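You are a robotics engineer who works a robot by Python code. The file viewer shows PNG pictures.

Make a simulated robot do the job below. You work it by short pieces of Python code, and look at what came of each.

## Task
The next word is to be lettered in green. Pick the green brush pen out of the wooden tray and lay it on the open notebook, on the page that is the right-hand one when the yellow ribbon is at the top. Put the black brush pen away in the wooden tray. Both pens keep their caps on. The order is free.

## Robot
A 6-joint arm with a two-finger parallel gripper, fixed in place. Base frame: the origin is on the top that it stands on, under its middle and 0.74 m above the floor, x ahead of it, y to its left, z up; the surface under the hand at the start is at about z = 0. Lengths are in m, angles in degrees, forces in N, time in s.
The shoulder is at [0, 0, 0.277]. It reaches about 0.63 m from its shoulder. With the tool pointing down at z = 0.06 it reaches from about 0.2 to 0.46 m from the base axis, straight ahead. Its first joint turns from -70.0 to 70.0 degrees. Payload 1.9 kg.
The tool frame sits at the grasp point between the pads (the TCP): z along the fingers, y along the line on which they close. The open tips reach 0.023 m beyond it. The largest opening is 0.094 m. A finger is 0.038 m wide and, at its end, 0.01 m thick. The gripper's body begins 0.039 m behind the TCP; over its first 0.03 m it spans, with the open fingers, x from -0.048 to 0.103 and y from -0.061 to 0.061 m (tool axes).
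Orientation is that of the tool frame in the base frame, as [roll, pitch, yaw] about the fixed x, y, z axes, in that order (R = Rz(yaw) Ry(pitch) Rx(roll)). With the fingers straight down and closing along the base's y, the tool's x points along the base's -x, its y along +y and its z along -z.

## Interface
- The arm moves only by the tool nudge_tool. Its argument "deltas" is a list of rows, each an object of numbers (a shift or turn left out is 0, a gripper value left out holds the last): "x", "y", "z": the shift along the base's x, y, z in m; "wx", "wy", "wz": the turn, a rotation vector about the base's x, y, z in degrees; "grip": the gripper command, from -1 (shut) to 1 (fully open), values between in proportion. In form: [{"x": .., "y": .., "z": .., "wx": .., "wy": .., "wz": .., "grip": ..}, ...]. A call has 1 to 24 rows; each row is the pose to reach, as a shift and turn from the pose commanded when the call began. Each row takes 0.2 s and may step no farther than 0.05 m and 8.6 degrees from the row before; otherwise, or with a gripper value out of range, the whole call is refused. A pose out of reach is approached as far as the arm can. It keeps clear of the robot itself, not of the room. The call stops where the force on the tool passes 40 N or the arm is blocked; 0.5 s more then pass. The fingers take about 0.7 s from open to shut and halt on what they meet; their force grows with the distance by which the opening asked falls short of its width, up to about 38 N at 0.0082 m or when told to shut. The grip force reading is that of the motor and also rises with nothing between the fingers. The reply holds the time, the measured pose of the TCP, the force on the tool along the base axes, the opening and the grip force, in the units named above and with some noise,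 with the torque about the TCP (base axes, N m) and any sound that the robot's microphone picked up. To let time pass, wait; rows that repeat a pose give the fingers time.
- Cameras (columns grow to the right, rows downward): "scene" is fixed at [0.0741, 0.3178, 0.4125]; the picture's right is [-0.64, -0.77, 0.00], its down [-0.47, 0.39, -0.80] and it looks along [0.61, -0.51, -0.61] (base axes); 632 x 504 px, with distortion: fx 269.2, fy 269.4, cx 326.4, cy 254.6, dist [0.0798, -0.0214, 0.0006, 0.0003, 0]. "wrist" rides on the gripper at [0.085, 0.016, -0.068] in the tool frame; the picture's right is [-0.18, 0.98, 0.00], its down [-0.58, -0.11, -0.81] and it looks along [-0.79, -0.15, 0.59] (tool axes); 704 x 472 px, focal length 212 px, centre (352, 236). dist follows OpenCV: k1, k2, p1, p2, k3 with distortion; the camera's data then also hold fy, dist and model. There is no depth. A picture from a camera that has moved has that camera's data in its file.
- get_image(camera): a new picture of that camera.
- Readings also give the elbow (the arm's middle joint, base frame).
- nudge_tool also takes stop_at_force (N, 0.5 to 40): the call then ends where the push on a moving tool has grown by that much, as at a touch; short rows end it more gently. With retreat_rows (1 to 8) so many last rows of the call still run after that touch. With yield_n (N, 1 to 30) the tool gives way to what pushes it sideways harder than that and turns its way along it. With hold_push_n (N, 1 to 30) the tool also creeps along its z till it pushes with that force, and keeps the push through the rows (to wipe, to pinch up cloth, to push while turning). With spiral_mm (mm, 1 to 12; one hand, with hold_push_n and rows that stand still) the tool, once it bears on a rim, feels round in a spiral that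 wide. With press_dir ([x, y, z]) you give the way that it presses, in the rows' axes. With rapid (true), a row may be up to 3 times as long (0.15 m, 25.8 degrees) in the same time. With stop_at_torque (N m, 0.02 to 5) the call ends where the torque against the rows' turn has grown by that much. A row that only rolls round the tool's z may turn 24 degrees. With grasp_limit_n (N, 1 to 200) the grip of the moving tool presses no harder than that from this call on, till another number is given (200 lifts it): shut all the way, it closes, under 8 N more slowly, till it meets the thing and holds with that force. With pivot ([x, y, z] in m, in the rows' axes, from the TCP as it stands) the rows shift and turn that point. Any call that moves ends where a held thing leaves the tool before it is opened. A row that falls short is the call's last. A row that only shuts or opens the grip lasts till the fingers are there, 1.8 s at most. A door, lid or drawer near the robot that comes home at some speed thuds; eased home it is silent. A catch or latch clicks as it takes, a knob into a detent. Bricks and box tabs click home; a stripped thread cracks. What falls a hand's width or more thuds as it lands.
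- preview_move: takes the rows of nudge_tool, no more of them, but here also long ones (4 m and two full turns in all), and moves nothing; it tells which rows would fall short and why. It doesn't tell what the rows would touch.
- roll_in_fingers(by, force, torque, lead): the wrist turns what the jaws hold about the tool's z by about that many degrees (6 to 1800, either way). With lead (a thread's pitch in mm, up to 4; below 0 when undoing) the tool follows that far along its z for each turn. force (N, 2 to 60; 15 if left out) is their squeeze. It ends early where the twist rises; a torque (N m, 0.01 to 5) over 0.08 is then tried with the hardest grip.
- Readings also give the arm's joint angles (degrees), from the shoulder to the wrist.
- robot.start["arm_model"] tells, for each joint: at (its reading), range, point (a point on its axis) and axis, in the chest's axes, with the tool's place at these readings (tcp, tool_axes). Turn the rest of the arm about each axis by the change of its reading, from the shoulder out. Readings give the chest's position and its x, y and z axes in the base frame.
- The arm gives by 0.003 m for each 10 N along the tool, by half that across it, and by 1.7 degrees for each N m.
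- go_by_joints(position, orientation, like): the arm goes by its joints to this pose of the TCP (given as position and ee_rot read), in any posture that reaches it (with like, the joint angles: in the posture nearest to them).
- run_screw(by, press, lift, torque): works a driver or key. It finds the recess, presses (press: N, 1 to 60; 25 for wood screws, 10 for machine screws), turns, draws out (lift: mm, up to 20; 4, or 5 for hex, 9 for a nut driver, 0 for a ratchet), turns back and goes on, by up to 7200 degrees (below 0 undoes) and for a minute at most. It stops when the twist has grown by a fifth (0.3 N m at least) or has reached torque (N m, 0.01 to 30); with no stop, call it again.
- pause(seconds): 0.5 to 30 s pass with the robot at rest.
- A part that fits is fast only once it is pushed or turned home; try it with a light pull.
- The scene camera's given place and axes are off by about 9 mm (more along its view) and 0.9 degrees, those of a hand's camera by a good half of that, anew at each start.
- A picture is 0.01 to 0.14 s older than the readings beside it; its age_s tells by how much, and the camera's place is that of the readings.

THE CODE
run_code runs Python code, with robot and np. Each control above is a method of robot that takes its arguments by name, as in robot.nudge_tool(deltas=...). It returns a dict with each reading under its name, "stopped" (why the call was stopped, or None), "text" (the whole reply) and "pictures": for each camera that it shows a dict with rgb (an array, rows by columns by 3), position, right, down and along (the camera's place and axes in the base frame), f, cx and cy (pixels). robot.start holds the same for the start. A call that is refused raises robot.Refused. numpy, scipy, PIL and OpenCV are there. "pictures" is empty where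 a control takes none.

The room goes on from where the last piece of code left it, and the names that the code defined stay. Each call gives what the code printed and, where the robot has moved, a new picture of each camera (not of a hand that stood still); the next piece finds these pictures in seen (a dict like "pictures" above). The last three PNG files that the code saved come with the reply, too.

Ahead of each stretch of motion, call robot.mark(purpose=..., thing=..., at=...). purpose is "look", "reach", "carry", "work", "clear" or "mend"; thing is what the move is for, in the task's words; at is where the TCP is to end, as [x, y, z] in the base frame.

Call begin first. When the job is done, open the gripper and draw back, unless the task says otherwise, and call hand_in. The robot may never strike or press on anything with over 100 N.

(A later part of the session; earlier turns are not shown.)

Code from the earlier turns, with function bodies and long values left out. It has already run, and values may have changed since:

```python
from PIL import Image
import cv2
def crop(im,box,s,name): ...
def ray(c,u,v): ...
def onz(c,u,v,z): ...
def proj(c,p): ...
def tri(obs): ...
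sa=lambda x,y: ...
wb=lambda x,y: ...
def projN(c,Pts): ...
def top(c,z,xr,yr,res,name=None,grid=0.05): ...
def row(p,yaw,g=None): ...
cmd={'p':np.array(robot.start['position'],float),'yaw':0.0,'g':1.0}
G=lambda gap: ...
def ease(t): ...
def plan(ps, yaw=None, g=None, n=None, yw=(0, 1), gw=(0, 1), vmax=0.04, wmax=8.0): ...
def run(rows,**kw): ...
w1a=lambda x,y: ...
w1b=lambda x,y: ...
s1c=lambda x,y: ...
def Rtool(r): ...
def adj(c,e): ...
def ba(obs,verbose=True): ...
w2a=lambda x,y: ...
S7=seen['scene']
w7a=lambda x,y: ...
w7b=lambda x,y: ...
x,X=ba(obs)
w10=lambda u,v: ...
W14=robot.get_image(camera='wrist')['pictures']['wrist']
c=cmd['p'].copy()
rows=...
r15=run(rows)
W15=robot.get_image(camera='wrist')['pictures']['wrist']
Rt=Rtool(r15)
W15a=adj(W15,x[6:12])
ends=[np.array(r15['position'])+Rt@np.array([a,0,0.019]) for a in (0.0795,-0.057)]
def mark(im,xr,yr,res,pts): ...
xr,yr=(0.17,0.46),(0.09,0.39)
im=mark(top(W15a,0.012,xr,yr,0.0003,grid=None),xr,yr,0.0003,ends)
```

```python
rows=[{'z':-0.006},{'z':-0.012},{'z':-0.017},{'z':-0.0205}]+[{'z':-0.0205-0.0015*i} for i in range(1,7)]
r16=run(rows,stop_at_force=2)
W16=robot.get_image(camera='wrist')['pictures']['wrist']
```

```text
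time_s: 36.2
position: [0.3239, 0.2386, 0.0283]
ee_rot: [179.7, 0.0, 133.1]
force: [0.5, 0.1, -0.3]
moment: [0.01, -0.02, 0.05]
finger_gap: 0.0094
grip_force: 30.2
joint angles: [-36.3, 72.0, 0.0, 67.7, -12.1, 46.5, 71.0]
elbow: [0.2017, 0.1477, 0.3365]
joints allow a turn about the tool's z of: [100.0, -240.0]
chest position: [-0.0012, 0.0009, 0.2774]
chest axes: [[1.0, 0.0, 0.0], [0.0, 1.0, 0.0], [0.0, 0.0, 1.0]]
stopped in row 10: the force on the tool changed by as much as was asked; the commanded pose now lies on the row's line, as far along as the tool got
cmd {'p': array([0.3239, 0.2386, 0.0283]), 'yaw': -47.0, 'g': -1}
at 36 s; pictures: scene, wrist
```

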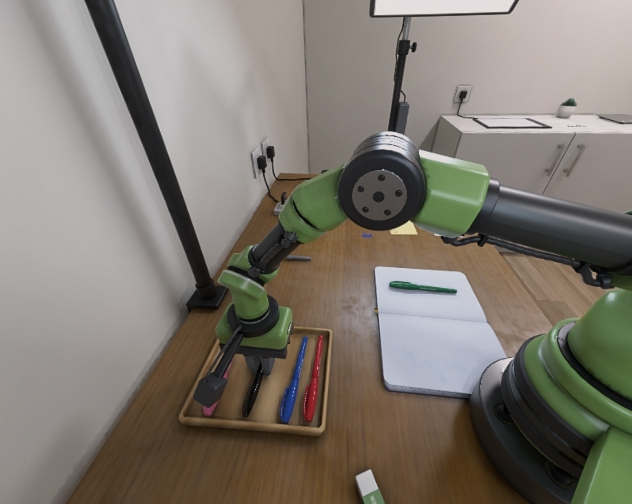

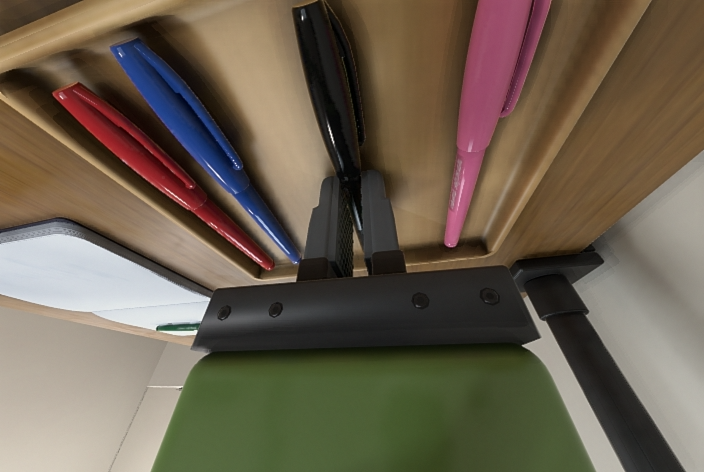

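```python
robot.mark(purpose='clear',thing='black brush pen',at=[0.314,0.231,0.178])
g=G(0.036)
rows=[{'grip':g},{'z':0.006,'grip':g},{'z':0.022,'grip':g},{'z':0.048,'grip':g},{'x':-0.002,'y':-0.0015,'z':0.08,'grip':0.2},{'x':-0.005,'y':-0.004,'z':0.112,'grip':0.6},{'x':-0.008,'y':-0.006,'z':0.137,'grip':1},{'x':-0.01,'y':-0.0075,'z':0.15,'grip':1}]
r17=run(rows)
Sf=robot.get_image(camera='scene')['pictures']['scene']
crop(Sf['rgb'],(160,230,520,460),4,'a.png')
```

```text
time_s: 38.5
position: [0.3153, 0.2315, 0.179]
ee_rot: [179.7, 0.1, 133.1]
force: [-1.6, -0.8, 0.0]
moment: [0.0, 0.03, -0.01]
finger_gap: 0.0937
grip_force: 0.1
joint angles: [-36.3, 47.4, 0.0, 75.2, -18.4, 67.0, 64.8]
elbow: [0.1641, 0.1223, 0.4346]
joints allow a turn about the tool's z of: [100.0, -230.0]
chest position: [-0.0012, 0.0009, 0.2774]
chest axes: [[1.0, 0.0, 0.0], [0.0, 1.0, 0.0], [0.0, 0.0, 1.0]]
cmd {'p': array([0.3139, 0.2311, 0.1783]), 'yaw': -47.0, 'g': 1}
at 38 s; pictures: scene, wrist, a.png
```

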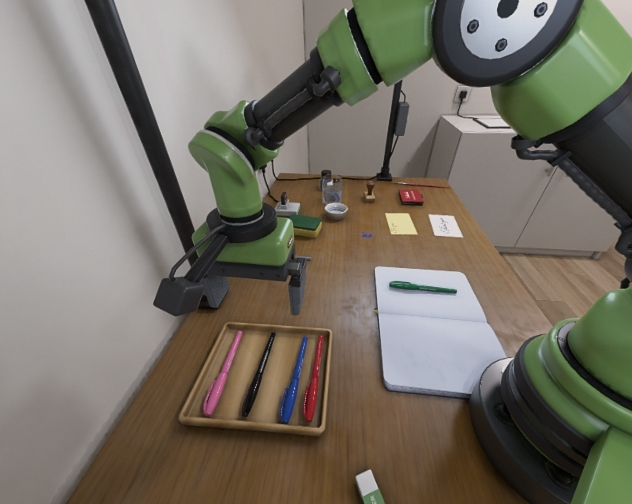

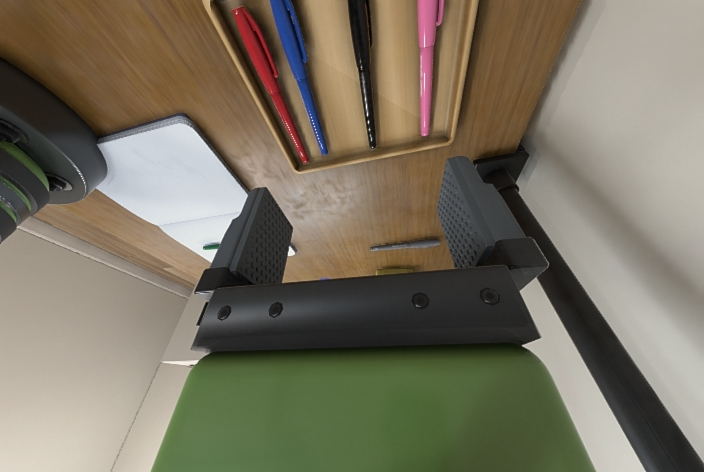

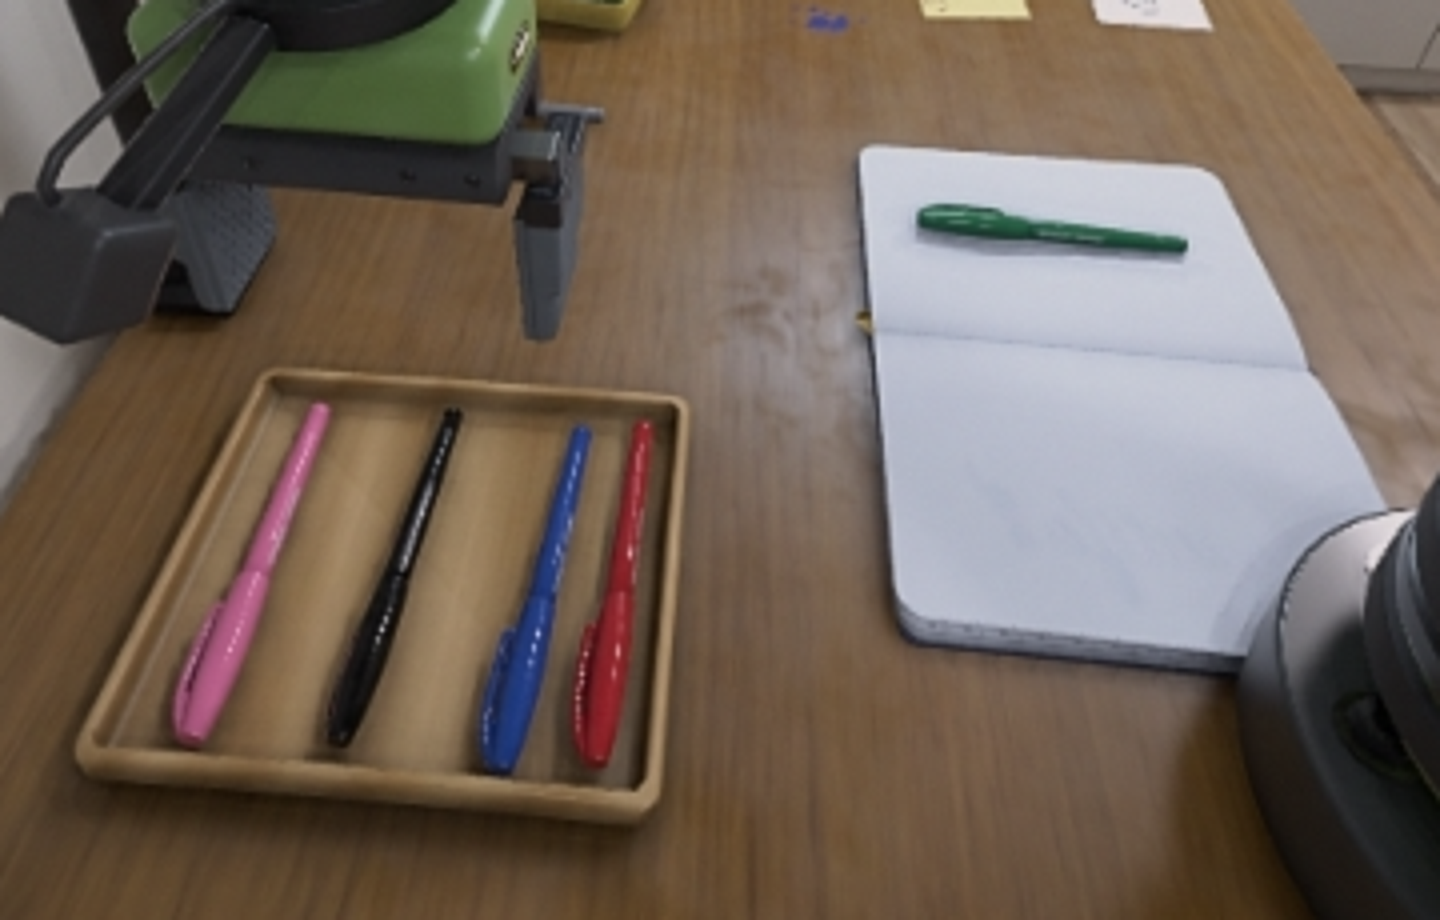

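Request:
hand_in()

```text
Handed in.
```

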